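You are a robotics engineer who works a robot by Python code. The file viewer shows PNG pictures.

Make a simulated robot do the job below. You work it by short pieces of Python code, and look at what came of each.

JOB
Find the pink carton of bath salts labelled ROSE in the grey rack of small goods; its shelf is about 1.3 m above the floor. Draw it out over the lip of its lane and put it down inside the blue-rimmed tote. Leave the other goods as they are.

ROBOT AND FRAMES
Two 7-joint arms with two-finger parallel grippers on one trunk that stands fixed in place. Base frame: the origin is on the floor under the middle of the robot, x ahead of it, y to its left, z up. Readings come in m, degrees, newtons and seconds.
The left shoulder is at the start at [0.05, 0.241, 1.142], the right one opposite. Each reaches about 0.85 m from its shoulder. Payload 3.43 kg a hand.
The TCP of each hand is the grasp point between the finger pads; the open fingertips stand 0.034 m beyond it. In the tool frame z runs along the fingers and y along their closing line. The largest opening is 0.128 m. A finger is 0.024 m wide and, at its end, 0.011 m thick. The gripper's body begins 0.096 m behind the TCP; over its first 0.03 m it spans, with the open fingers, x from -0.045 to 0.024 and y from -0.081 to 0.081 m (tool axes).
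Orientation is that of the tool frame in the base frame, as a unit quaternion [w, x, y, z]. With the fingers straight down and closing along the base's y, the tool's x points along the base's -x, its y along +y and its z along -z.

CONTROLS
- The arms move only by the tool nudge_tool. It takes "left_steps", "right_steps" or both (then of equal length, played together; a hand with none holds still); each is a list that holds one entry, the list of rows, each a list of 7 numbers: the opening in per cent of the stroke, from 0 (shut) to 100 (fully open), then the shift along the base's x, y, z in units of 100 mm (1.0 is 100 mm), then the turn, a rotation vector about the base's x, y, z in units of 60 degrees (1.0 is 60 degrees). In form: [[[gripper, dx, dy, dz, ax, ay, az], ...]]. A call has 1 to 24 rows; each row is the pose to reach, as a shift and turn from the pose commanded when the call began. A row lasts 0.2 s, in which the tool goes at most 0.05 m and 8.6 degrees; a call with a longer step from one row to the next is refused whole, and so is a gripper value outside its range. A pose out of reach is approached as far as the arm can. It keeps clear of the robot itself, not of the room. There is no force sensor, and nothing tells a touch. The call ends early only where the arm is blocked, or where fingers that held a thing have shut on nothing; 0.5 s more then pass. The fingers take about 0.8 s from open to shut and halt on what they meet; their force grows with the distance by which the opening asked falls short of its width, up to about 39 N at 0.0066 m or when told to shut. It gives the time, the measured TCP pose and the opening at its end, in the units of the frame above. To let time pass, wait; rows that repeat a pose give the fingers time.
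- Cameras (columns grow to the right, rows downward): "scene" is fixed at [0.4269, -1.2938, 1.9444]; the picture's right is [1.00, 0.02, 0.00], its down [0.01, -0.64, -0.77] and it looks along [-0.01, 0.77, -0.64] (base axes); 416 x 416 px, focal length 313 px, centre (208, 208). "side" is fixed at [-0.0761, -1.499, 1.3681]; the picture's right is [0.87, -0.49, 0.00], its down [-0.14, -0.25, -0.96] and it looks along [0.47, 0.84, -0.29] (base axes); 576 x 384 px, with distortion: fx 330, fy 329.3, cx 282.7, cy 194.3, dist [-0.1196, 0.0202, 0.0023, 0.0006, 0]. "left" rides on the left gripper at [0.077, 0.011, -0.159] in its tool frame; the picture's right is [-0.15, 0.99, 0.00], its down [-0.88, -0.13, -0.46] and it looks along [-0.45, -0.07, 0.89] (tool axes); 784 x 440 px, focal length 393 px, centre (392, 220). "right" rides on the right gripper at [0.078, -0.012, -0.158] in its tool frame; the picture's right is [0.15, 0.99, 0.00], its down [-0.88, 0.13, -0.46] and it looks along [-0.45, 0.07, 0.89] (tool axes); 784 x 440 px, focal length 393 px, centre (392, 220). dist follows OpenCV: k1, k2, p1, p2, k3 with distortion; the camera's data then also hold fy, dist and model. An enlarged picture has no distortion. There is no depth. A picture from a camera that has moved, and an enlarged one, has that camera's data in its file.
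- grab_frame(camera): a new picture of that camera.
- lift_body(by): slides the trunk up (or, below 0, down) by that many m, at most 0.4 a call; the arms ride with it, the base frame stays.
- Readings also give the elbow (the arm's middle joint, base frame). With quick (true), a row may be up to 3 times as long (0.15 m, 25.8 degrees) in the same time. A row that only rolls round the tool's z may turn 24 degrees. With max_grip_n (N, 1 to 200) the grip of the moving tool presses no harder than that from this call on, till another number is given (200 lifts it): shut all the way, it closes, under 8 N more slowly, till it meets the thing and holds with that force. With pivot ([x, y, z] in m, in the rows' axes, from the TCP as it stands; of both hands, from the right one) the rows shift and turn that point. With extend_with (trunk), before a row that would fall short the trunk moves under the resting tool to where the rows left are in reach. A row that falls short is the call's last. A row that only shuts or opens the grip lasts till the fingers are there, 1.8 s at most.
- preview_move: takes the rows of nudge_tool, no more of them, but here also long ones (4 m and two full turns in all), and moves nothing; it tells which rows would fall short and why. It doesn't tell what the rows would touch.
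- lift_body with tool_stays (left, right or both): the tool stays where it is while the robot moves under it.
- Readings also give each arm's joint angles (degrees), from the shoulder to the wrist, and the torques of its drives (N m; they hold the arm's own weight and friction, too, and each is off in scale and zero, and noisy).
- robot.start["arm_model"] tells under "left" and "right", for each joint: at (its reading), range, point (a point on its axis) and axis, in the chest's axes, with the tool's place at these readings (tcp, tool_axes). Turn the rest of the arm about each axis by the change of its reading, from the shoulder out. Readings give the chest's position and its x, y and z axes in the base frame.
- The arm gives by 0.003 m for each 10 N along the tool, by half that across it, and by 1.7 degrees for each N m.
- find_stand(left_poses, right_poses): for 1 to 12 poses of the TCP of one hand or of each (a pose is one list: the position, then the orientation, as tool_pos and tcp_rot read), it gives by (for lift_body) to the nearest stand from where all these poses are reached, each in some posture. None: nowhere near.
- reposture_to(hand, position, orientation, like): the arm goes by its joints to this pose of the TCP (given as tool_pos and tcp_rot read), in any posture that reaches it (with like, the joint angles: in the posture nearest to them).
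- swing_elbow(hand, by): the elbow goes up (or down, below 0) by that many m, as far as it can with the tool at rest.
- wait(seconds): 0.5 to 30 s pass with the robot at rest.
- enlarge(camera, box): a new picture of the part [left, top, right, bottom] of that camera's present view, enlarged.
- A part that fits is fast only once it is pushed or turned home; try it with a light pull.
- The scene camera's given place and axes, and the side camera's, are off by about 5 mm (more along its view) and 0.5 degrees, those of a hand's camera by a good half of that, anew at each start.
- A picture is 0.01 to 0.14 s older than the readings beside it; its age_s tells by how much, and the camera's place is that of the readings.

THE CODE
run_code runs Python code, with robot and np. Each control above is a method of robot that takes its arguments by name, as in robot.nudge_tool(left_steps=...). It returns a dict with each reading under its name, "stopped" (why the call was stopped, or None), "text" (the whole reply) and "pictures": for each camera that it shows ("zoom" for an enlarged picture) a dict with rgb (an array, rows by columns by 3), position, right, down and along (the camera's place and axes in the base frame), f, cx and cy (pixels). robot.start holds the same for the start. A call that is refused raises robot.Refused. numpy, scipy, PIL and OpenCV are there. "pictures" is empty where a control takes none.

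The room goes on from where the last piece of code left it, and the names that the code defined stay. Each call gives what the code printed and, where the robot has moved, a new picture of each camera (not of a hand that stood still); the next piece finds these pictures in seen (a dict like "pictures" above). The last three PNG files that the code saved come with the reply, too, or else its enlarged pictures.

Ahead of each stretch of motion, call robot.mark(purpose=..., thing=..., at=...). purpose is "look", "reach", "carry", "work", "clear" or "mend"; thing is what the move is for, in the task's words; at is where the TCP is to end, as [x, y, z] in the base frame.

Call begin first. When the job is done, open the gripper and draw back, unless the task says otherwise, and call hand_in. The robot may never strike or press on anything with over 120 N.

Request:
begin()

```text
The code runs in /workdir/runs/start0.
clock: 0.0
left_tool_pos: [0.2956, 0.1781, 1.2637]
left_tcp_rot: [-0.001, 0.0, 1.0, 0.0]
left_opening: 0.1282
left_joint angles: [-11.6, 146.7, 58.1, 95.8, -28.2, 105.4, -127.8]
left_joint torques: [6.25, 2.38, 3.04, -4.97, -0.04, 0.01, 0.03]
left_elbow: [0.1164, 0.3975, 1.4003]
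right_tool_pos: [0.4057, -0.2413, 1.0633]
right_tcp_rot: [0.001, 0.001, 1.0, 0.001]
right_opening: 0.128
right_joint angles: [99.9, 51.8, -72.3, 108.5, -75.2, 111.8, -119.4]
right_joint torques: [12.1, -2.19, 5.15, -1.21, 0.09, -0.11, -0.02]
right_elbow: [0.2532, -0.4712, 1.1827]
trunk travel left (down, up): [-0.313, 0.088]
chest position: [0.0, -0.0006, 1.1414]
chest axes: [[1.0, 0.0, 0.0], [0.0, 1.0, 0.0], [0.0, 0.0, 1.0]]
at 0 s; pictures: scene, right, left, side
```

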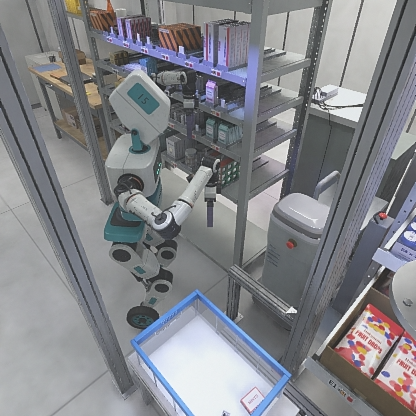

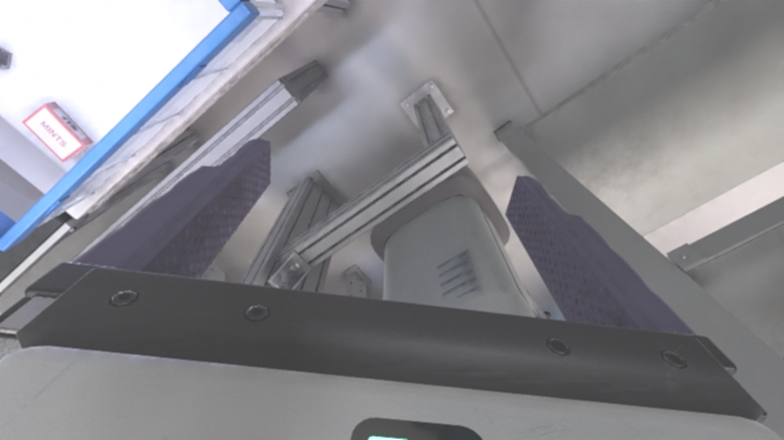

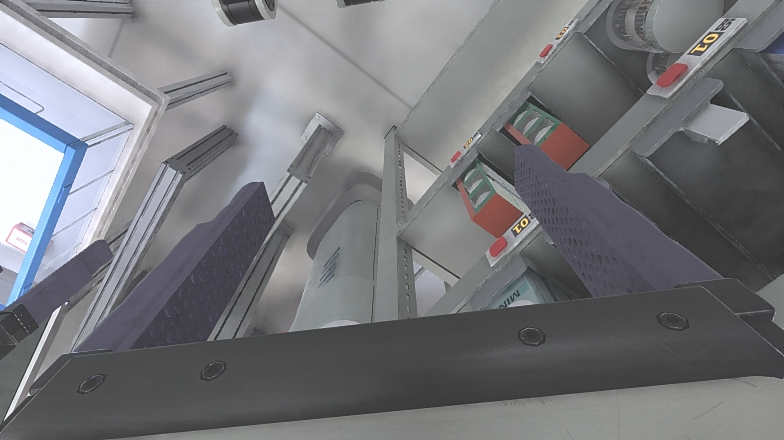

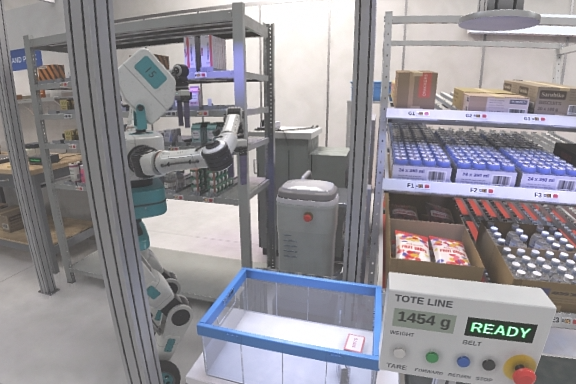

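```python
print(robot.start['text'])
print(robot.start['arm_model'])
for k,v in robot.start['pictures'].items():
    print(k,{a:b for a,b in v.items() if a!='rgb'})
r1=robot.enlarge(camera='scene',box=[160,10,280,130])
r2=robot.enlarge(camera='side',box=[150,20,270,140])
r3=robot.enlarge(camera='scene',box=[80,0,200,120])
print(r1['text'])
```

```text
clock: 0.0
left_tool_pos: [0.2956, 0.1781, 1.2637]
left_tcp_rot: [-0.001, 0.0, 1.0, 0.0]
left_opening: 0.1282
left_joint angles: [-11.6, 146.7, 58.1, 95.8, -28.2, 105.4, -127.8]
left_joint torques: [6.25, 2.38, 3.04, -4.97, -0.04, 0.01, 0.03]
left_elbow: [0.1164, 0.3975, 1.4003]
right_tool_pos: [0.4057, -0.2413, 1.0633]
right_tcp_rot: [0.001, 0.001, 1.0, 0.001]
right_opening: 0.128
right_joint angles: [99.9, 51.8, -72.3, 108.5, -75.2, 111.8, -119.4]
right_joint torques: [12.1, -2.19, 5.15, -1.21, 0.09, -0.11, -0.02]
right_elbow: [0.2532, -0.4712, 1.1827]
trunk travel left (down, up): [-0.313, 0.088]
chest position: [0.0, -0.0006, 1.1414]
chest axes: [[1.0, 0.0, 0.0], [0.0, 1.0, 0.0], [0.0, 0.0, 1.0]]
{'left': {'at': [-11.6, 146.67, 58.12, 95.8, -28.16, 105.44, -127.82], 'range': [[-66.0, 170.0], [-23.0, 147.0], [-147.0, 147.0], [2.0, 144.0], [-164.0, 164.0], [-115.0, 115.0], [-172.0, 172.0]], 'point': [[0.05, 0.1767, 0.0], [0.05, 0.2411, 0.0], [0.0656, 0.2922, 0.0761], [0.1143, 0.3973, 0.2608], [0.1756, 0.3337, 0.3033], [0.2962, 0.1783, 0.3576], [0.2962, 0.1783, 0.3026]], 'axis': [[0.0, -1.0, 0.0], [0.9796, 0.0, -0.201], [-0.168, -0.5494, -0.8185], [0.7735, 0.4413, -0.4549], [-0.591, 0.7614, -0.2663], [0.79, 0.6131, 0.0], [0.0, 0.0001, 1.0]], 'slides': [False, False, False, False, False, False, False], 'tcp': [0.2962, 0.1783, 0.1216], 'tool_axes': [[-1.0, 0.0001, 0.0], [0.0001, 1.0, -0.0001], [0.0, -0.0001, -1.0]]}, 'right':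 {'at': [99.88, 51.77, -72.31, 108.51, -75.2, 111.77, -119.41], 'range': [[-66.0, 170.0], [-23.0, 147.0], [-147.0, 147.0], [2.0, 144.0], [-164.0, 164.0], [-115.0, 115.0], [-172.0, 172.0]], 'point': [[0.05, -0.1768, 0.0], [0.05, -0.2412, 0.0], [0.1067, -0.3142, 0.0099], [0.2527, -0.4729, 0.0415], [0.3124, -0.4064, 0.0819], [0.4054, -0.2415, 0.1578], [0.4055, -0.2414, 0.1028]], 'axis': [[0.0, -1.0, 0.0], [0.1717, 0.0, -0.9852], [0.6097, -0.7855, 0.1062], [-0.3987, -0.188, 0.8976], [0.4561, 0.8085, 0.372], [-0.8711, 0.4912, 0.0005], [0.0001, 0.0012, -1.0]], 'slides': [False, False, False, False, False, False, False], 'tcp': [0.4055, -0.2412, -0.0782], 'tool_axes': [[-1.0, 0.0001, -0.0001], [0.0001, 1.0, 0.0012], [0.0001, 0.0012, -1.0]]}}
scene {'position': array([ 0.4269, -1.2938,  1.9444]), 'right': array([0.9998, 0.0193, 0.    ]), 'down': array([ 0.0123, -0.637 , -0.7708]), 'along': array([-0.0149,  0.7706, -0.6371]), 'f': 312.6, 'cx': 208.0, 'cy': 208.0, 'age_s': 0.073}
right {'position': array([ 0.3272, -0.2543,  1.2222]), 'right': array([-1.463e-01,  9.892e-01,  4.000e-04]), 'down': array([0.8806, 0.13  , 0.4557]), 'along': array([ 0.4507,  0.0671, -0.8902]), 'f': 393.2, 'cx': 392.0, 'cy': 220.0, 'age_s': 0.023}
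left {'position': array([0.2188, 0.189 , 1.4221]), 'right': array([ 0.1463,  0.9892, -0.0014]), 'down': array([ 0.8808, -0.1296,  0.4555]), 'along': array([ 0.4503, -0.0679, -0.8903]), 'f': 393.2, 'cx': 392.0, 'cy': 220.0, 'age_s': 0.024}
side {'position': array([-0.0761, -1.499 ,  1.3681]), 'right': array([ 0.874, -0.486,  0.   ]), 'down': array([-0.1392, -0.2503, -0.9581]), 'along': array([ 0.4656,  0.8373, -0.2864]), 'f': 330.0, 'cx': 282.7, 'cy': 194.3, 'fy': 329.3, 'dist': array([-0.1196,  0.0202,  0.0023,  0.0006,  0.    ]), 'model': 'radial', 'age_s': 0.089}
3.47 times; it has an f, cx and cy of its own
at 0 s; pictures: 002_zoom.png, 003_zoom.png, 004_zoom.png
```

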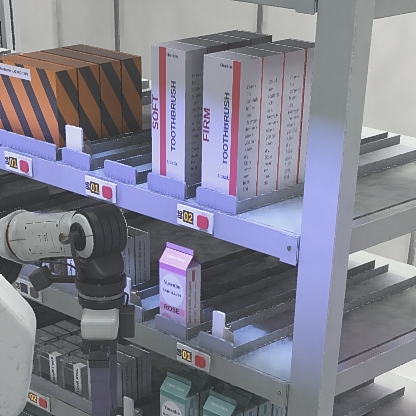

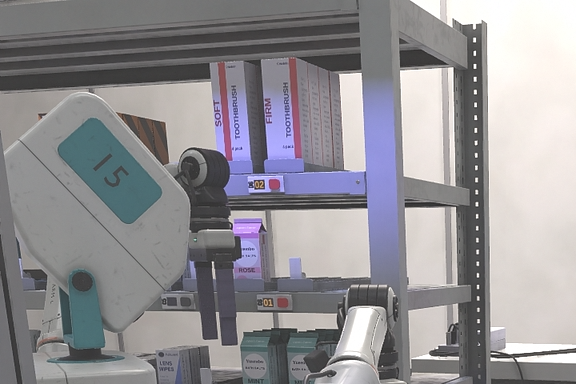

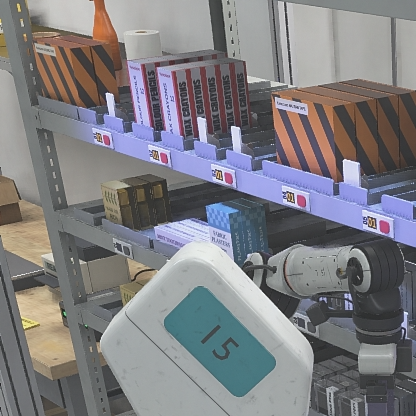

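```python
from PIL import Image
zs=robot.enlarge(camera='scene',box=[185,65,245,125])['pictures']['zoom']
zd=robot.enlarge(camera='side',box=[160,72,235,122])['pictures']['zoom']
def info(v): print({a:b for a,b in v.items() if a!='rgb'}, v['rgb'].shape)
info(zs);info(zd)
def save(v,name,s=2,box=None):
    im=Image.fromarray(v['rgb'])
    if box: im=im.crop(box)
    im.resize((int(im.width*s),int(im.height*s)),Image.BICUBIC).save(name)
save(zs,'a.png');save(zd,'b.png')
```

```text
{'position': array([ 0.4269, -1.2938,  1.9444]), 'right': array([0.9998, 0.0193, 0.    ]), 'down': array([ 0.0123, -0.637 , -0.7708]), 'along': array([-0.0149,  0.7706, -0.6371]), 'f': 2167.1, 'cx': 159.5, 'cy': 991.5, 'age_s': 0.073} (416, 416, 3)
{'position': array([-0.0761, -1.499 ,  1.3681]), 'right': array([ 0.874, -0.486,  0.   ]), 'down': array([-0.1392, -0.2503, -0.9581]), 'along': array([ 0.4656,  0.8373, -0.2864]), 'f': 2338.8, 'cx': 910.0, 'cy': 903.1, 'age_s': 0.089} (384, 576, 3)
at 0 s; pictures: a.png, b.png
```

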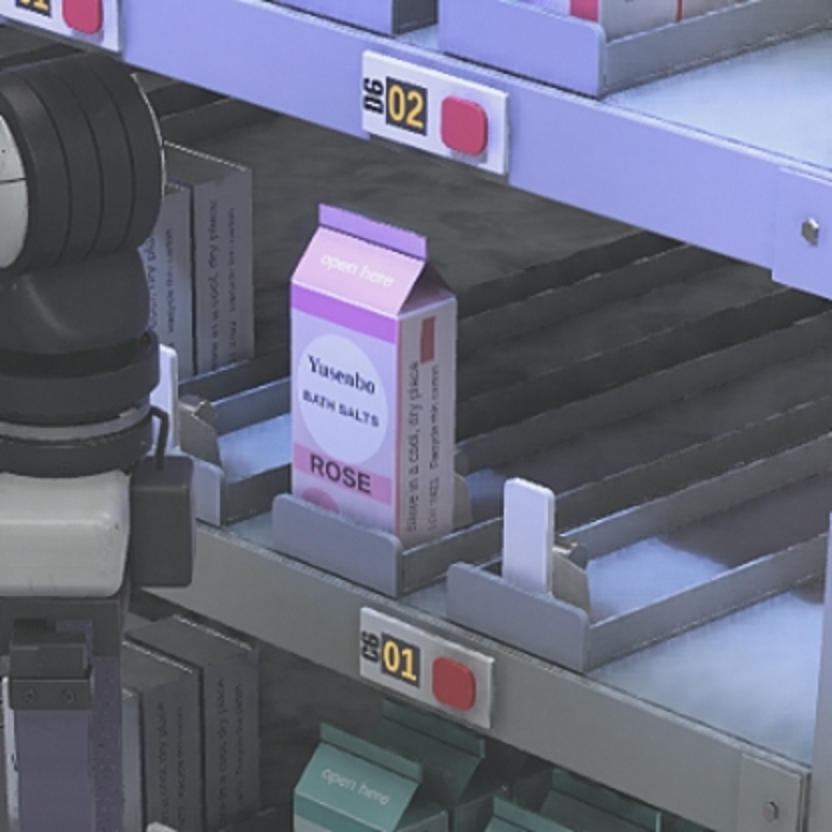

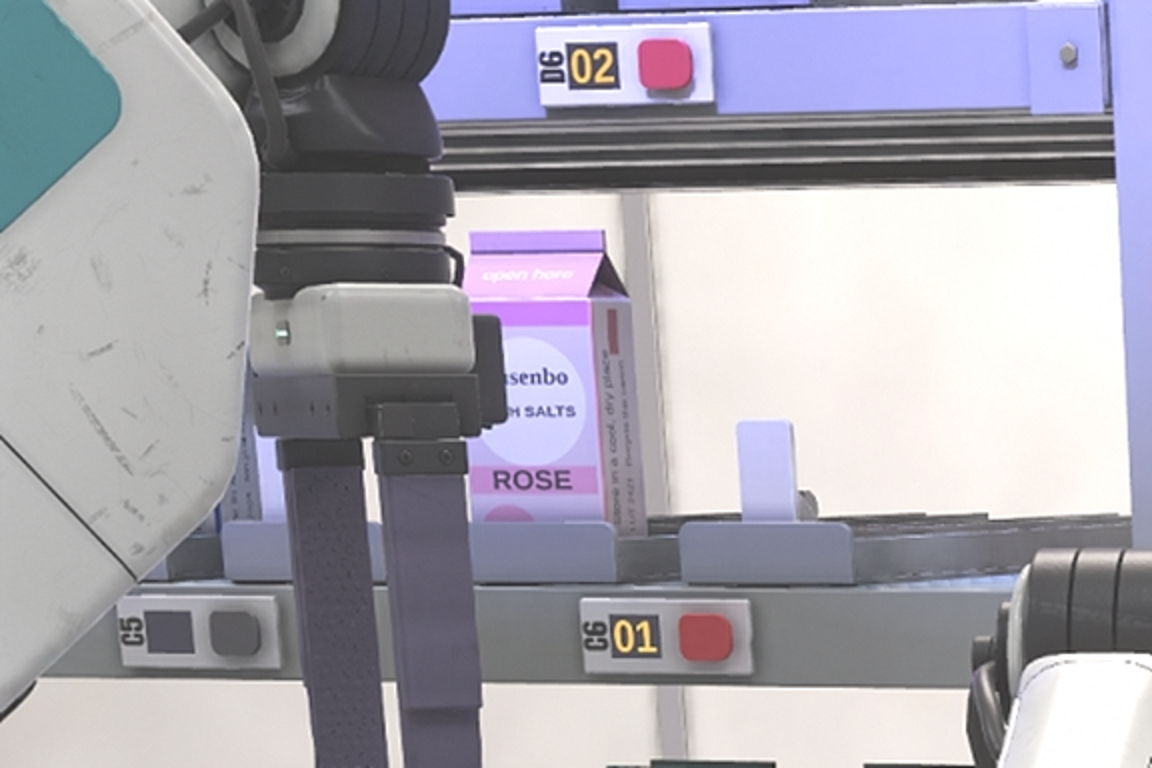

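```python
def ray(v,u,w,s=1):
    u=u/s;w=w/s
    d=v['right']*(u-v['cx'])/v['f']+v['down']*(w-v['cy'])/v.get('fy',v['f'])+v['along']
    return np.array(v['position']),d/np.linalg.norm(d)
def tri(*rs):
    A=np.zeros((3,3));b=np.zeros(3)
    for p,d in rs:
        M=np.eye(3)-np.outer(d,d);A+=M;b+=M@p
    x=np.linalg.solve(A,b)
    return x,[float(np.linalg.norm(np.cross(x-p,d))) for p,d in rs]
def proj(v,X):
    d=np.array(X)-v['position']
    z=d@v['along']
    return np.array([v['cx']+v['f']*(d@v['right'])/z, v['cy']+v.get('fy',v['f'])*(d@v['down'])/z])
np.set_printoptions(precision=4,suppress=True)
P={'finL':((320,204),(470,232)),'finR':((427,236),(604,230)),'topFR':((398,317),(590,298)),'topBR':((456,293),(629,297)),
'lipTR':((401,541),(614,522)),'lipBR':((400,598),(616,581)),'l2TL':((449,562),(680,523)),'l2TR':((587,612),(851,523)),'l2BR':((585,672),(853,583)),'l2BL':((447,618),(682,583)),
'C6':((453,682),(705,637)),'D6':((464,125),(665,64)),'bolt':((811,230),(1068,54)),'pushTL':((505,478),(737,421)),'pushTR':((549,491),(789,421)),
'D6TL':((364,50),(536,28)),'D6BR':((503,175),(713,102))}
T={}
for k,(a,b) in P.items():
    x,e=tri(ray(zs,*a,2),ray(zd,*b,2));T[k]=x;print(k,x,np.round(e,4))
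z1=robot.enlarge(camera='scene',box=[120,256,300,416])['pictures']['zoom']
z2=robot.enlarge(camera='side',box=[180,240,396,384])['pictures']['zoom']
info(z1);info(z2)
save(z1,'a.png');save(z2,'b.png')
```

```text
finL [0.3899 0.3811 1.4281] [0.0064 0.0064]
finR [0.4303 0.3426 1.4286] [0.006 0.006]
topFR [0.4198 0.3295 1.4038] [0.0062 0.0062]
topBR [0.4412 0.3533 1.4048] [0.0063 0.0063]
lipTR [0.4215 0.3227 1.3229] [0.0068 0.0068]
lipBR [0.421  0.3225 1.3011] [0.0072 0.0072]
l2TL [0.44   0.3008 1.3231] [0.0062 0.0062]
l2TR [0.4905 0.2523 1.3237] [0.006 0.006]
l2BR [0.4901 0.2511 1.3018] [0.0066 0.0066]
l2BL [0.4396 0.3017 1.3012] [0.0063 0.0063]
C6 [0.4425 0.2867 1.2821] [0.006 0.006]
D6 [0.442  0.2872 1.4842] [0.0063 0.0063]
bolt [0.5552 0.1749 1.4848] [0.0064 0.0064]
pushTL [0.46  0.287 1.36 ] [0.0059 0.0059]
pushTR [0.4759 0.2742 1.3601] [0.0059 0.0059]
D6TL [0.4066 0.3275 1.4977] [0.0064 0.0064]
D6BR [0.4557 0.276  1.471 ] [0.0065 0.0065]
{'position': array([ 0.4269, -1.2938,  1.9444]), 'right': array([0.9998, 0.0193, 0.    ]), 'down': array([ 0.0123, -0.637 , -0.7708]), 'along': array([-0.0149,  0.7706, -0.6371]), 'f': 722.4, 'cx': 203.4, 'cy': -64.7, 'age_s': 0.073} (416, 416, 3)
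{'position': array([-0.0761, -1.499 ,  1.3681]), 'right': array([ 0.874, -0.486,  0.   ]), 'down': array([-0.1392, -0.2503, -0.9581]), 'along': array([ 0.4656,  0.8373, -0.2864]), 'f': 821.8, 'cx': 274.0, 'cy': -114.3, 'age_s': 0.089} (384, 576, 3)
at 0 s; pictures: a.png, b.png
```

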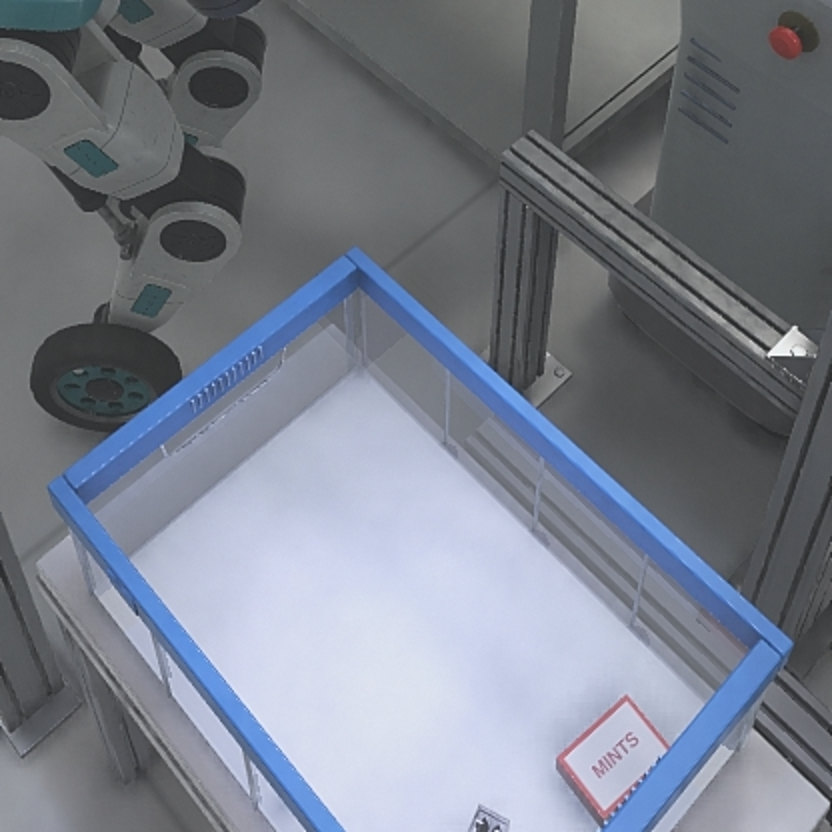

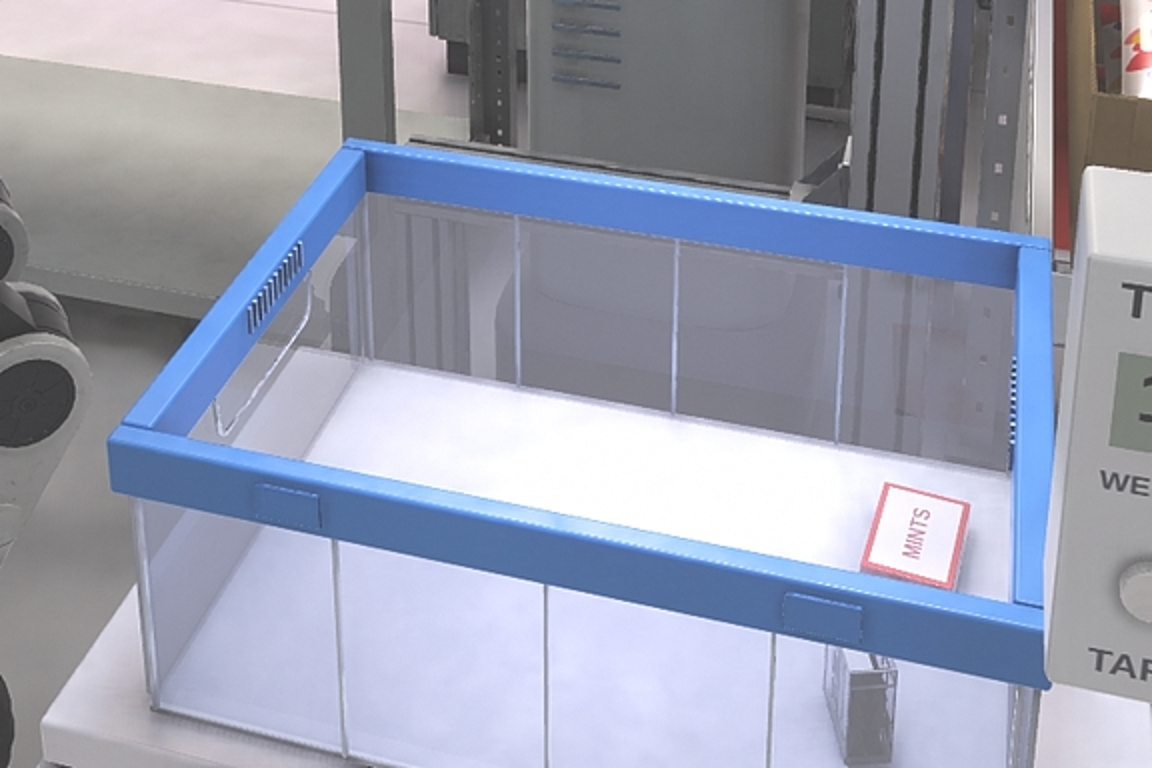

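```python
P2={'rimA':((356,246),(349,138)),'rimB':((49,486),(108,437)),'rimC':((793,644),(1052,240)),'floorA':((361,372),(364,362)),'floorB':((97,594),(155,708)),
'mint1':((627,695),(885,482)),'mint2':((557,759),(862,570)),'tblB':((37,568),(42,722)),'tblA':((333,323),(300,347))}
for k,(a,b) in P2.items():
    x,e=tri(ray(z1,*a,2),ray(z2,*b,2));T[k]=x;print(k,x,np.round(e,4))
S=robot.start['pictures']
save(S['scene'],'a.png',2.5);save(S['side'],'b.png',2)
```

```text
rimA [ 0.3557 -0.4026  0.7133] [0.0031 0.0031]
rimB [ 0.0961 -0.6607  0.7127] [0.003 0.003]
rimC [ 0.7284 -0.7854  0.7197] [0.0012 0.0012]
floorA [ 0.3559 -0.4226  0.5165] [0.0058 0.0058]
floorB [ 0.11   -0.6613  0.5047] [0.0036 0.0036]
mint1 [ 0.6142 -0.7582  0.5416] [0.0017 0.0017]
mint2 [ 0.549  -0.8106  0.5364] [0.0005 0.0005]
tblB [ 0.0457 -0.6371  0.5042] [0.0038 0.0038]
tblA [ 0.3227 -0.3546  0.5009] [0.0028 0.0028]
at 0 s; pictures: a.png, b.png
```

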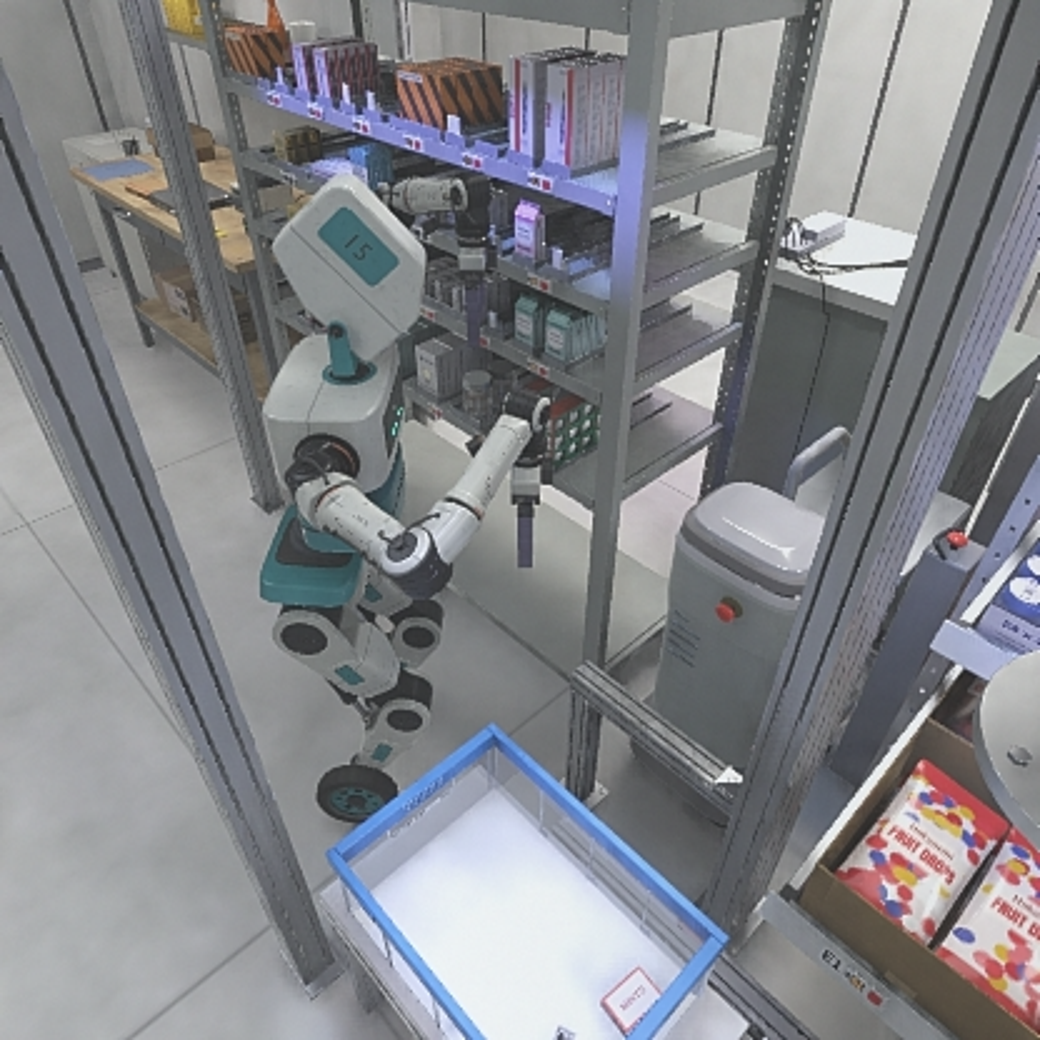

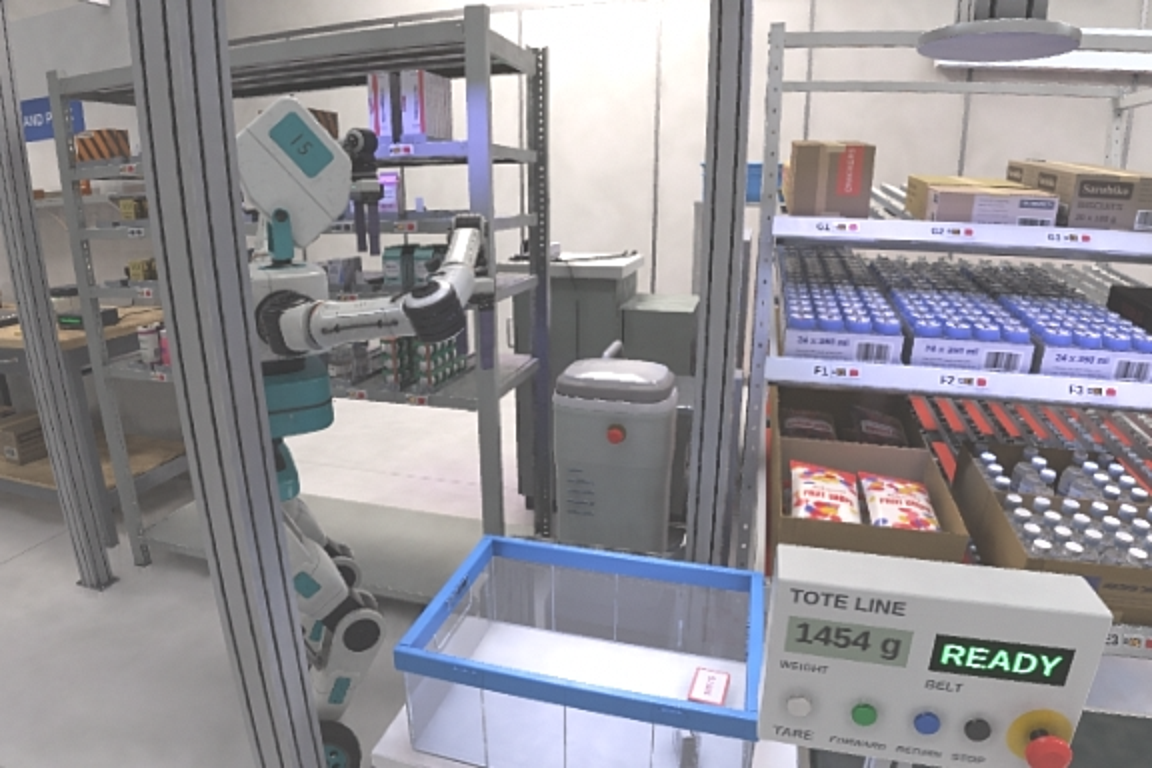

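```python
from scipy.spatial.transform import Rotation as Rot, Slerp
from scipy.optimize import least_squares
AM=robot.start['arm_model']
def fk(side,q,chest=(0,-0.0006,1.1414)):
    m=AM[side];R=np.eye(3);t=np.zeros(3);pts=[]
    for i in range(7):
        p=np.array(m['point'][i]);a=np.array(m['axis'][i]);a=a/np.linalg.norm(a)
        pts.append(R@p+t+chest)
        Ri=Rot.from_rotvec(a*np.radians(q[i]-m['at'][i])).as_matrix()
        t=t+R@(p-Ri@p);R=R@Ri
    return R@np.array(m['tcp'])+t+chest, R@np.array(m['tool_axes']).T, np.array(pts)
def ik(side,p,R,q0,chest=(0,-0.0006,1.1414),w=1e-4):
    rg=np.array(AM[side]['range'])
    q0=np.clip(q0,rg[:,0]+.01,rg[:,1]-.01)
    def f(q):
        pp,RR,_=fk(side,q,chest)
        return np.r_[pp-p,0.3*Rot.from_matrix(RR@R.T).as_rotvec(),w*np.radians(q-q0)]
    s=least_squares(f,q0,bounds=(rg[:,0],rg[:,1]))
    return s.x,np.linalg.norm(s.fun[:6])
def quat(R):
    x,y,z,w=Rot.from_matrix(R).as_quat();return [float(w),float(x),float(y),float(z)]
def mat(q): return Rot.from_quat([q[1],q[2],q[3],q[0]]).as_matrix()
def frame(z,x):
    z=np.array(z,float);z/=np.linalg.norm(z);x=np.array(x,float);x-=z*(x@z);x/=np.linalg.norm(x)
    return np.c_[x,np.cross(z,x),z]
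n=np.array([1,1,0])/2**.5;t=np.array([1,-1,0])/2**.5;up=np.array([0,0,1.])
G=np.array([0.397,0.349,1.355])
rng=np.random.default_rng(0)
for nm,x in (('camup',up),('camdown',-up)):
    R=frame(n,x)
    print(nm,robot.find_stand(right_poses=[list(G)+quat(R),list(G-0.08*n)+quat(R)])['text'])
    rg=np.array(AM['right']['range'])
    for k in range(10):
        q,e=ik('right',G,R,rng.uniform(rg[:,0],rg[:,1]))
        if e<1e-3: print(np.round(q),fk('right',q)[2][3])
h1=robot.enlarge(camera='scene',box=[95,60,235,200])['pictures']['zoom']
h2=robot.enlarge(camera='side',box=[80,35,305,185])['pictures']['zoom']
save(h1,'a.png');save(h2,'b.png')
```

```text
camup by: None
[ 147.  -20.  -97.   75. -129.   43.  102.] [ 0.2047 -0.1165  1.3798]
[ 120.  -23.  -72.   75. -148.   61.   76.] [ 0.2889 -0.1043  1.2846]
[ 120.  -23.  -72.   75. -148.   61.   76.] [ 0.289  -0.1042  1.2845]
[ 119.  -23.  -71.   75.   32.  -61. -104.] [ 0.2891 -0.104   1.284 ]
camdown by: None
[129. -21. -80.  75.  39. -56.  85.] [ 0.2688 -0.114   1.321 ]
[119. -23. -71.  75.  32. -61.  76.] [ 0.2893 -0.1038  1.2835]
[120. -23. -72.  75.  32. -61.  76.] [ 0.2886 -0.1043  1.2851]
[ 158.  -22. -106.   75.   56.  -35.  111.] [ 0.1612 -0.1073  1.3983]
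[119. -23. -71.  75.  32. -61.  76.] [ 0.2897 -0.1034  1.2824]
at 0 s; pictures: scene, side, a.png, b.png
```

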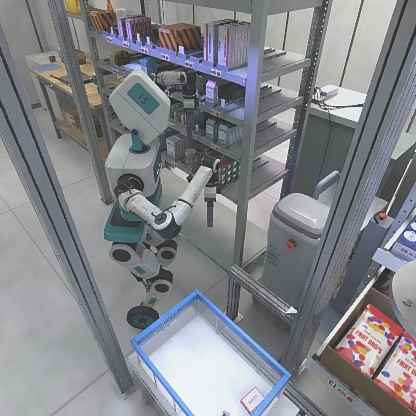

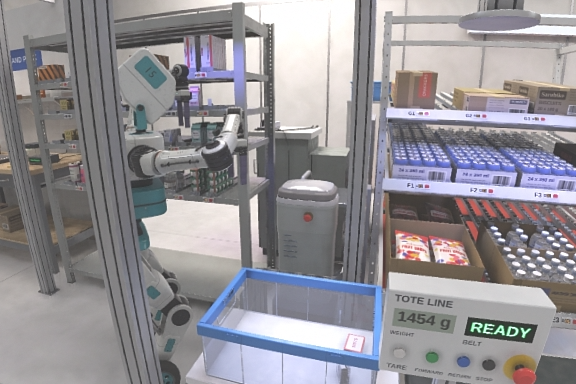

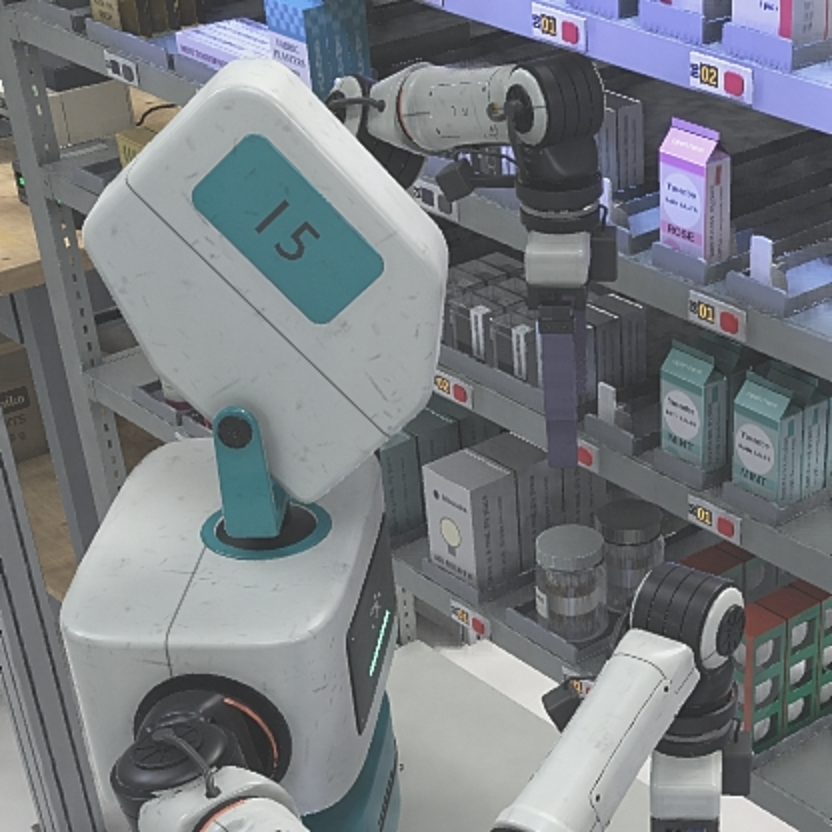

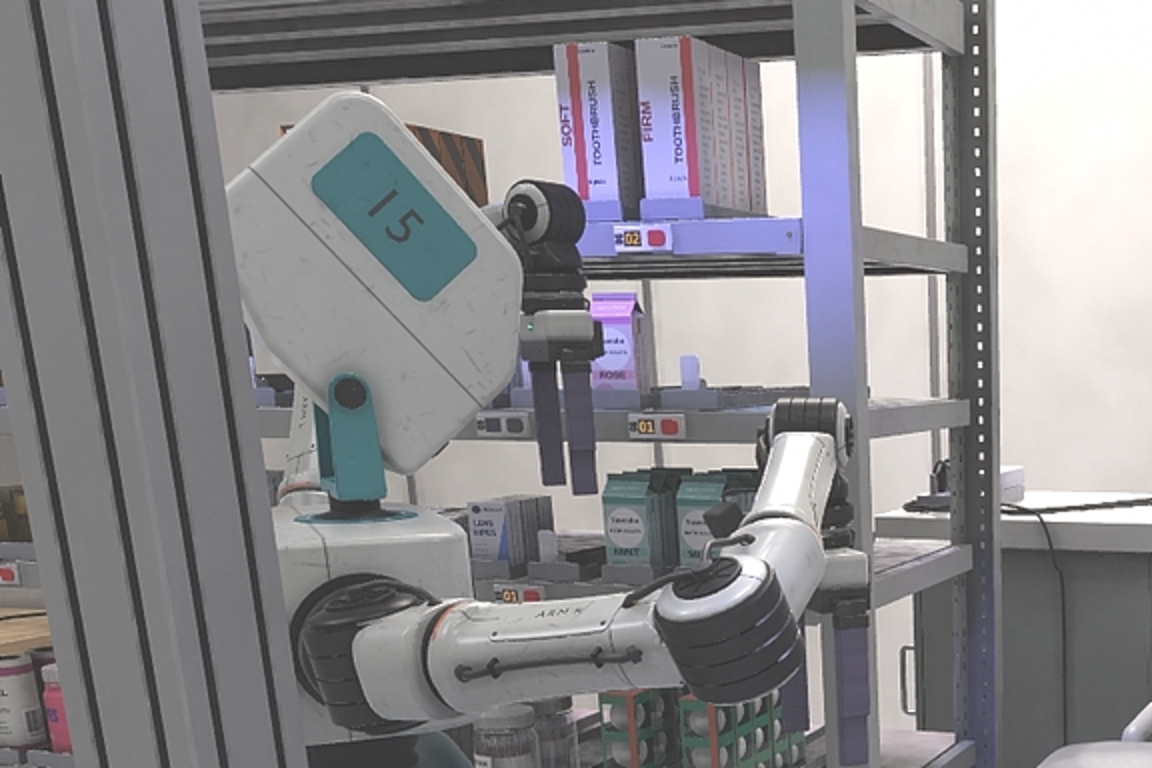

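```python
for k,(a,b) in {'neckbolt':((234,431),(349,391)),'patchR':((384,268),(477,254)),'patchB':((323,324),(424,301)),'seamF':((390,436),(476,404)),'chin':((310,500),(405,473))}.items():
    print(k,tri(ray(h1,*a,2),ray(h2,*b,2)))
def fs(side,poses):
    r=robot.find_stand(**{side+'_poses':[[float(v) for v in p]+quat(R) for p,R in poses]})
    return r.get('by')
import time
for side in ('right','left'):
  for nm,x in (('camup',up),('camdown',-up)):
    for pit in (-20,0,20):
        z=n*np.cos(np.radians(pit))+up*np.sin(np.radians(pit))
        R=frame(z,x)
        t0=time.time()
        print(side,nm,pit,fs(side,[(G,R)]),fs(side,[(G,R),(G-0.05*n+0.03*up,R)]),round(time.time()-t0,1))
```

```text
neckbolt (array([ 0.0762, -0.0367,  1.3321]), [0.00580972529986519, 0.005809725299865029])
patchR (array([ 0.1952, -0.0137,  1.446 ]), [0.005443957886068743, 0.005443957886068669])
patchB (array([ 0.1472, -0.0161,  1.4059]), [0.005954630998047471, 0.00595463099804753])
seamF (array([ 0.1844, -0.0105,  1.3178]), [0.008050777217885689, 0.008050777217885849])
chin (array([ 0.1176, -0.0058,  1.2603]), [0.006474742617340438, 0.006474742617340564])
right camup -20 None None 0.1
right camup 0 None None 0.1
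right camup 20 None None 0.1
right camdown -20 None None 0.1
right camdown 0 None None 0.1
right camdown 20 None None 0.1
left camup -20 0.0 0.0 0.1
left camup 0 0.0 0.0 0.1
left camup 20 0.0 0.0 0.1
left camdown -20 0.0 0.0 0.1
left camdown 0 0.0 0.0 0.1
left camdown 20 0.0 0.0 0.1
at 0 s; pictures: scene, side
```

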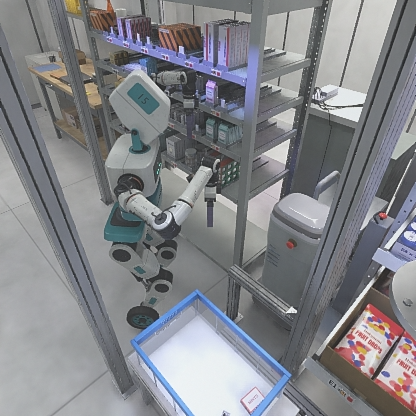

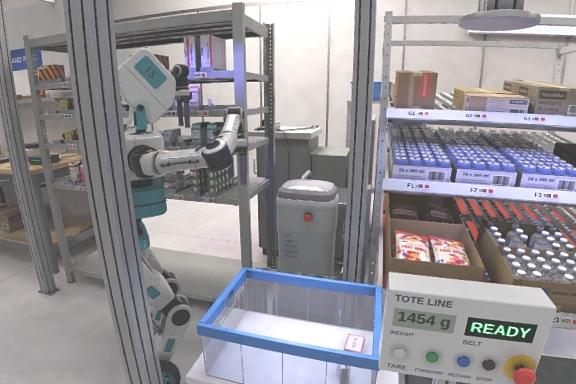

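```python
import cv2
from PIL import ImageDraw
def tips(p,R,o):
    out=[]
    for sy in (-1,1):
        for yy in (o/2,o/2+0.011):
            for sx in (-1,1):
                out.append(np.array(p)+R@np.array([sx*0.012,sy*yy,0.034]))
    return out
st=robot.start
LT=tips(st['left_tool_pos'],mat(st['left_tcp_rot']),0.128);RT=tips(st['right_tool_pos'],mat(st['right_tcp_rot']),0.128)
c1=robot.enlarge(camera='scene',box=[160,90,220,150])['pictures']['zoom']
c2=robot.enlarge(camera='side',box=[145,85,235,145])['pictures']['zoom']
c3=robot.enlarge(camera='scene',box=[180,180,240,240])['pictures']['zoom']
c4=robot.enlarge(camera='side',box=[200,140,290,200])['pictures']['zoom']
W=Image.new('RGB',(1200,1200));offs=[]
for i,(c,TT) in enumerate(((c1,LT),(c2,LT),(c3,RT),(c4,RT))):
    uv=np.array([proj(c,X) for X in TT]);m=uv.mean(0).astype(int)
    box=(m[0]-50,m[1]-60,m[0]+50,m[1]+40);offs.append(box)
    im=Image.fromarray(c['rgb']).crop(box).resize((600,600),Image.BICUBIC);d=ImageDraw.Draw(im)
    for u in uv:
        x,y=(u-box[:2])*6;d.ellipse([x-2,y-2,x+2,y+2],fill='red')
    print(i,box,c['f'],np.round((uv-box[:2])*6+[600*(i%2),600*(i//2)]).tolist())
    W.paste(im,(600*(i%2),600*(i//2)))
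W.save('a.png')
```

```text
0 (np.int64(142), np.int64(230), np.int64(242), np.int64(330)) 2167.1 [[368.0, 599.0], [165.0, 597.0], [362.0, 643.0], [158.0, 640.0], [434.0, 129.0], [244.0, 127.0], [439.0, 92.0], [250.0, 90.0]]
1 (np.int64(211), np.int64(207), np.int64(311), np.int64(307)) 1972.6 [[1104.0, 396.0], [920.0, 404.0], [1124.0, 403.0], [940.0, 410.0], [881.0, 327.0], [708.0, 333.0], [863.0, 321.0], [691.0, 328.0]]
2 (np.int64(142), np.int64(190), np.int64(242), np.int64(290)) 2167.1 [[408.0, 1356.0], [176.0, 1353.0], [406.0, 1429.0], [172.0, 1426.0], [426.0, 570.0], [210.0, 567.0], [427.0, 507.0], [212.0, 504.0]]
3 (np.int64(192), np.int64(202), np.int64(292), np.int64(302)) 2083.4 [[1221.0, 1072.0], [1010.0, 1101.0], [1262.0, 1096.0], [1050.0, 1125.0], [786.0, 821.0], [587.0, 845.0], [751.0, 801.0], [553.0, 825.0]]
at 0 s; pictures: a.png
```

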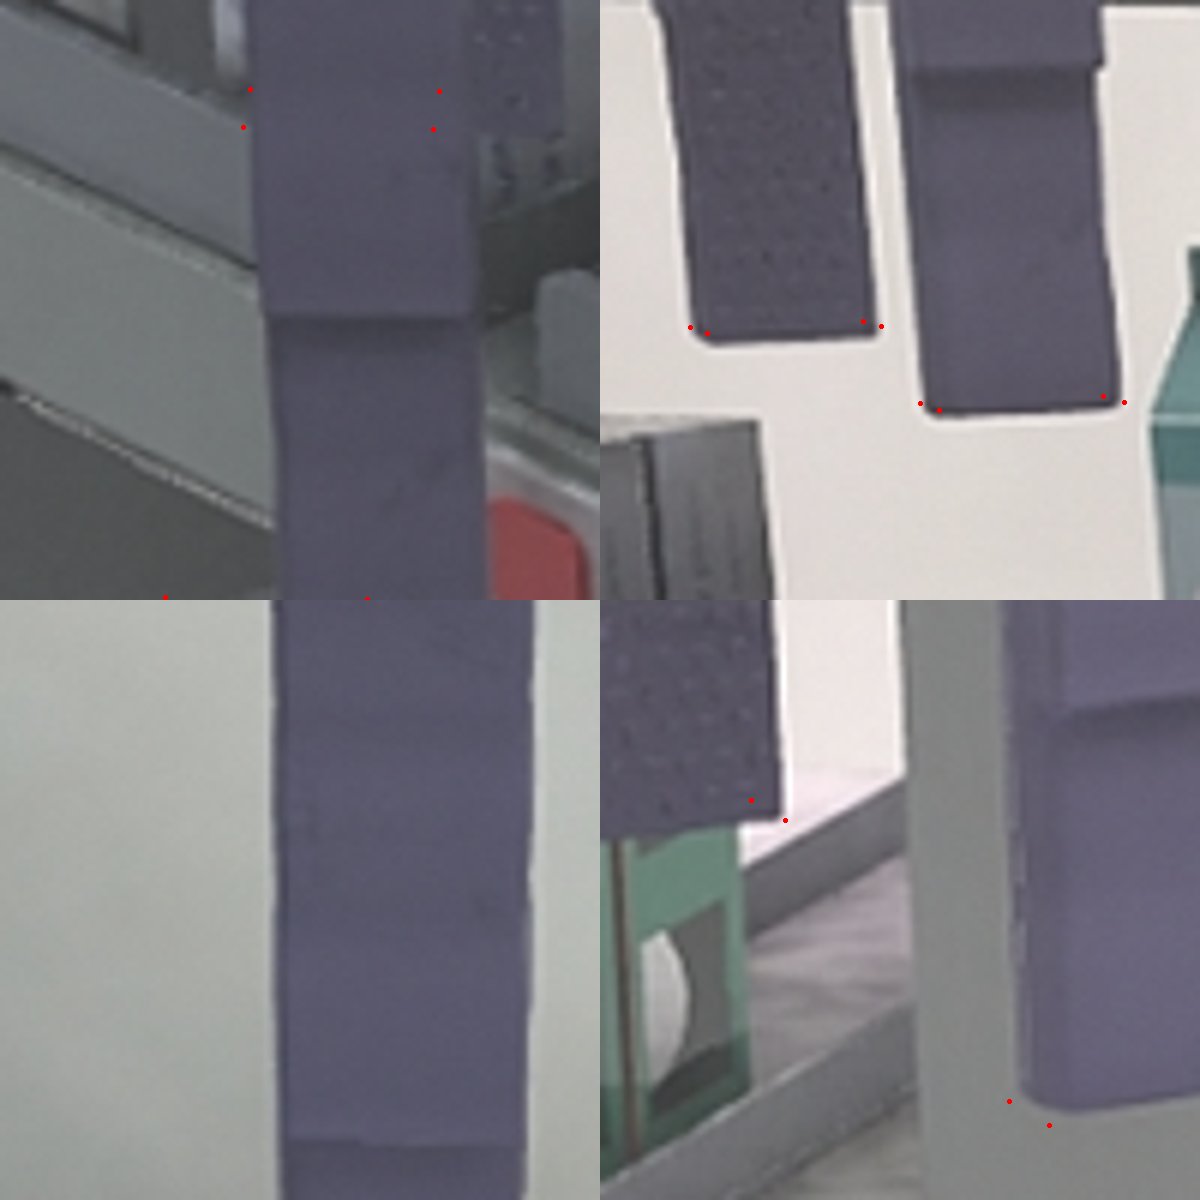

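```python
W=Image.new('RGB',(1200,1200));offs=[]
for i,(c,TT) in enumerate(((c1,LT),(c2,LT),(c3,RT),(c4,RT))):
    uv=np.array([proj(c,X) for X in TT]);m=uv.mean(0).astype(int)
    box=tuple(int(v) for v in (m[0]-100,m[1]-100,m[0]+100,m[1]+100));offs.append(box)
    im=Image.fromarray(c['rgb']).crop(box).resize((600,600),Image.BICUBIC);d=ImageDraw.Draw(im)
    for u in uv:
        x,y=(u-box[:2])*3;d.ellipse([x-2,y-2,x+2,y+2],fill='red')
    print(i,box,c['f'],np.round((uv-box[:2])*3+[600*(i%2),600*(i//2)]).tolist())
    W.paste(im,(600*(i%2),600*(i//2)))
W.save('a.png')
```

```text
0 (92, 190, 292, 390) 2167.1 [[334.0, 420.0], [233.0, 419.0], [331.0, 441.0], [229.0, 440.0], [367.0, 185.0], [272.0, 184.0], [370.0, 166.0], [275.0, 165.0]]
1 (161, 167, 361, 367) 1972.6 [[1002.0, 318.0], [910.0, 322.0], [1012.0, 321.0], [920.0, 325.0], [891.0, 283.0], [804.0, 287.0], [882.0, 281.0], [795.0, 284.0]]
2 (92, 150, 292, 350) 2167.1 [[354.0, 1098.0], [238.0, 1096.0], [353.0, 1134.0], [236.0, 1133.0], [363.0, 705.0], [255.0, 704.0], [364.0, 674.0], [256.0, 672.0]]
3 (142, 162, 342, 362) 2083.4 [[1061.0, 956.0], [955.0, 971.0], [1081.0, 968.0], [975.0, 983.0], [843.0, 830.0], [743.0, 843.0], [826.0, 820.0], [727.0, 833.0]]
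at 0 s; pictures: a.png
```

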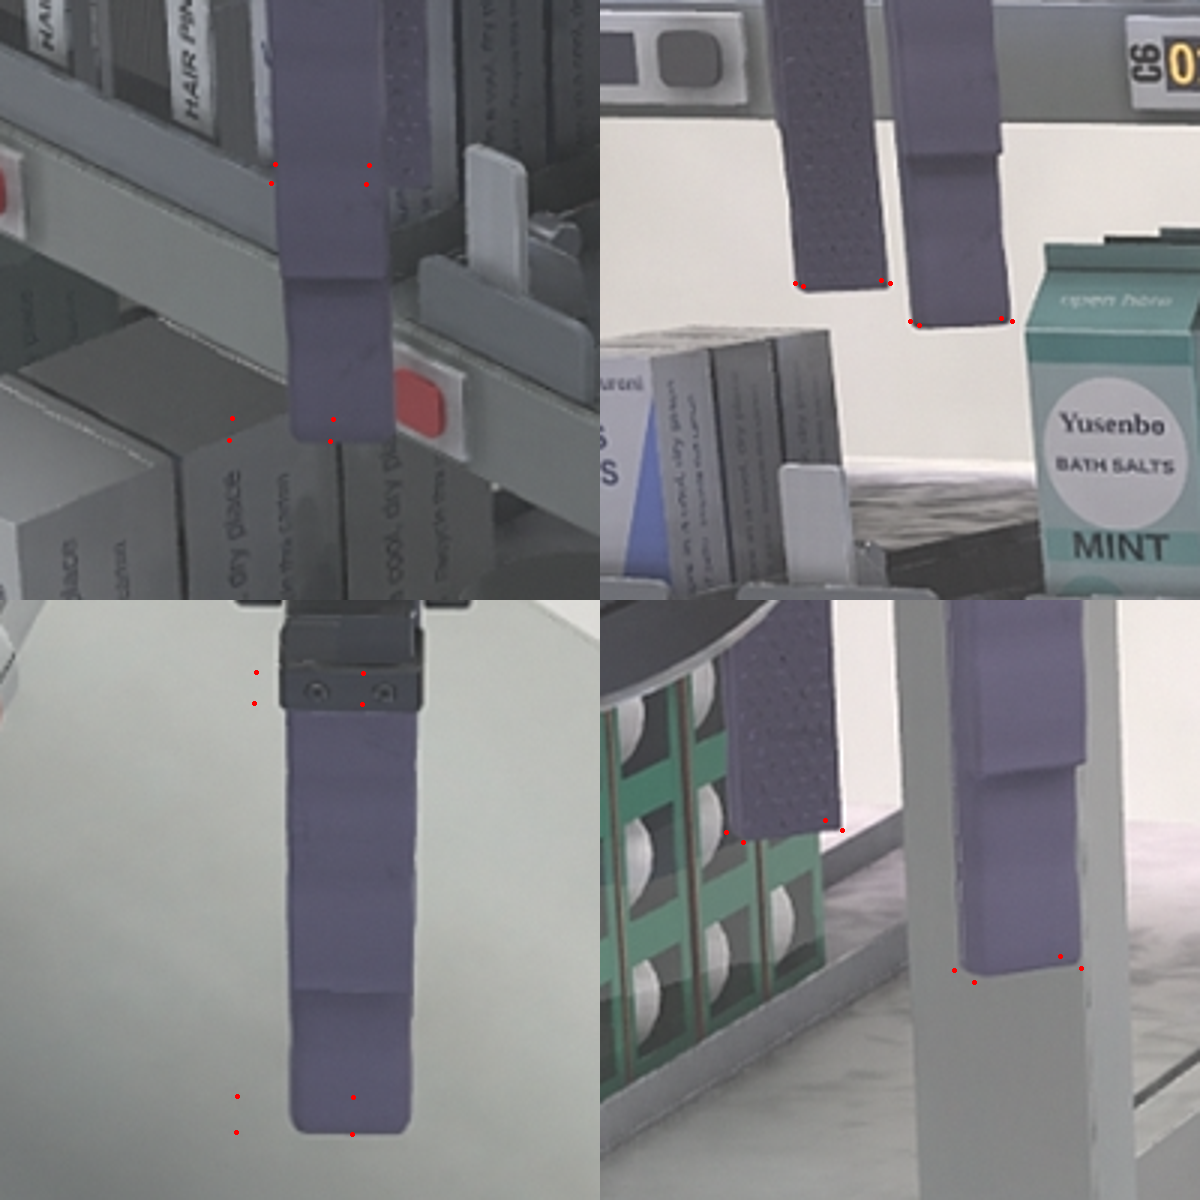

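```python
def corr(v,c):
    R=Rot.from_rotvec(c[3:]).as_matrix();o=dict(v)
    o['position']=v['position']+c[:3]
    for k in ('right','down','along'): o[k]=R@v[k]
    return o
LT=np.array(LT);RT=np.array(RT)
def px(i,x,y): return (np.array([x-600*(i%2),y-600*(i//2)])/3+offs[i][:2])
known=[(0,c1,LT[2:4].mean(0),px(0,343,443)),(0,c1,LT[4],px(0,431,188)),(0,c3,RT[2:4].mean(0),px(2,351,1136)),
(1,c2,LT[:4].mean(0),px(1,961,324)),(1,c2,LT[4:].mean(0),px(1,842,289)),(1,c4,RT[:4].mean(0),px(3,1020,965)),(1,c4,RT[4:].mean(0),px(3,784,830))]
pairs=[(k,zs,zd,a,b) for k,(a,b) in P.items()]+[(k,z1,z2,a,b) for k,(a,b) in P2.items()]
pairs+=[(k,h1,h2,a,b) for k,(a,b) in {'neckbolt':((234,431),(349,391)),'patchR':((384,268),(477,254)),'patchB':((323,324),(424,301))}.items()]
def res(c):
    r=[]
    for j,v,X,uv in known: r+=list((proj(corr(v,c[6*j:6*j+6]),X)-uv)/1.0)
    for k,va,vb,a,b in pairs:
        (p1,d1),(p2,d2)=ray(corr(va,c[:6]),*a,2),ray(corr(vb,c[6:]),*b,2)
        m=np.cross(d1,d2);m/=np.linalg.norm(m)
        r.append((p1-p2)@m/(0.003 if k.startswith(('floor','tbl','patch')) else 0.001))
    r+=list(c/np.tile([.005]*3+[np.radians(.4)]*3,2))
    return np.array(r)
s=least_squares(res,np.zeros(12));CC=s.x;print(CC,np.round(s.fun,1))
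for k,va,vb,a,b in pairs:
    x,e=tri(ray(corr(va,CC[:6]),*a,2),ray(corr(vb,CC[6:]),*b,2));T[k]=x;print(k,x,'n,t',round(x@n,4),round(x@t,4),round(e[0],4))
```

```text
[-0.0011 -0.0013  0.0033 -0.001   0.0027  0.0083  0.0011  0.0008 -0.0056
  0.0039  0.0006  0.0002] [-0.   0.3 -0.3 -0.1  0.1 -0.4 -0.3 -0.1  0.1 -0.5 -0.2  0.4  0.6  0.2
 -0.1 -0.8 -0.3 -0.2  0.8  1.7 -0.2 -0.4  0.8  0.  -0.5  0.   0.7 -0.6
 -0.7 -0.   0.4 -0.9  0.3 -0.7  1.8  0.9  0.8 -0.9  0.9 -0.3 -0.4 -0.3
 -0.  -0.2 -0.3  0.7 -0.1  0.4  1.2  0.2  0.2 -1.1  0.6  0.1  0. ]
finL [0.3792 0.357  1.4325] n,t 0.5206 0.0157 0.0001
finR [0.4193 0.3201 1.4327] n,t 0.5228 0.0702 0.0004
topFR [0.409  0.3073 1.4082] n,t 0.5065 0.0719 0.0002
topBR [0.43   0.3305 1.4093] n,t 0.5377 0.0704 0.0001
lipTR [0.4105 0.3005 1.3282] n,t 0.5027 0.0778 0.0004
lipBR [0.41   0.3003 1.3067] n,t 0.5022 0.0776 0.0009
l2TL [0.429  0.2794 1.3283] n,t 0.5009 0.1058 0.0001
l2TR [0.4792 0.2327 1.3285] n,t 0.5034 0.1743 0.0002
l2BR [0.4788 0.2315 1.3068] n,t 0.5022 0.1749 0.0004
l2BL [0.4285 0.2801 1.3067] n,t 0.5011 0.1049 0.0
C6 [0.4313 0.2655 1.2878] n,t 0.4927 0.1172 0.0003
D6 [0.4315 0.2666 1.4874] n,t 0.4936 0.1166 0.0
bolt [0.5443 0.1583 1.4874] n,t 0.4968 0.2729 0.0003
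pushTL [0.4489 0.2662 1.3646] n,t 0.5057 0.1292 0.0003
pushTR [0.4647 0.2539 1.3646] n,t 0.5082 0.149 0.0003
D6TL [0.3962 0.3054 1.501 ] n,t 0.4961 0.0642 0.0
D6BR [0.4451 0.2558 1.4742] n,t 0.4956 0.1338 0.0002
rimA [ 0.3471 -0.4139  0.7231] n,t -0.0473 0.5381 0.0005
rimB [ 0.0911 -0.6722  0.7243] n,t -0.4109 0.5398 0.0001
rimC [ 0.7203 -0.7875  0.7229] n,t -0.0475 1.0662 0.0004
floorA [ 0.3466 -0.4354  0.5307] n,t -0.0628 0.553 0.0027
floorB [ 0.1048 -0.6744  0.5221] n,t -0.4028 0.551 0.0013
mint1 [ 0.6049 -0.7626  0.5495] n,t -0.1115 0.967 0.0004
mint2 [ 0.5402 -0.8152  0.5448] n,t -0.1945 0.9584 0.0004
tblB [ 0.0415 -0.6517  0.5229] n,t -0.4315 0.4901 0.0013
tblA [ 0.3135 -0.3694  0.5165] n,t -0.0395 0.4828 0.0005
neckbolt [ 0.0706 -0.0519  1.3361] n,t 0.0132 0.0866 0.0002
patchR [ 0.1886 -0.0278  1.4488] n,t 0.1137 0.153 0.0005
patchB [ 0.141  -0.0307  1.4091] n,t 0.078 0.1214 0.0
at 0 s; pictures: none, as the robot has not moved
```

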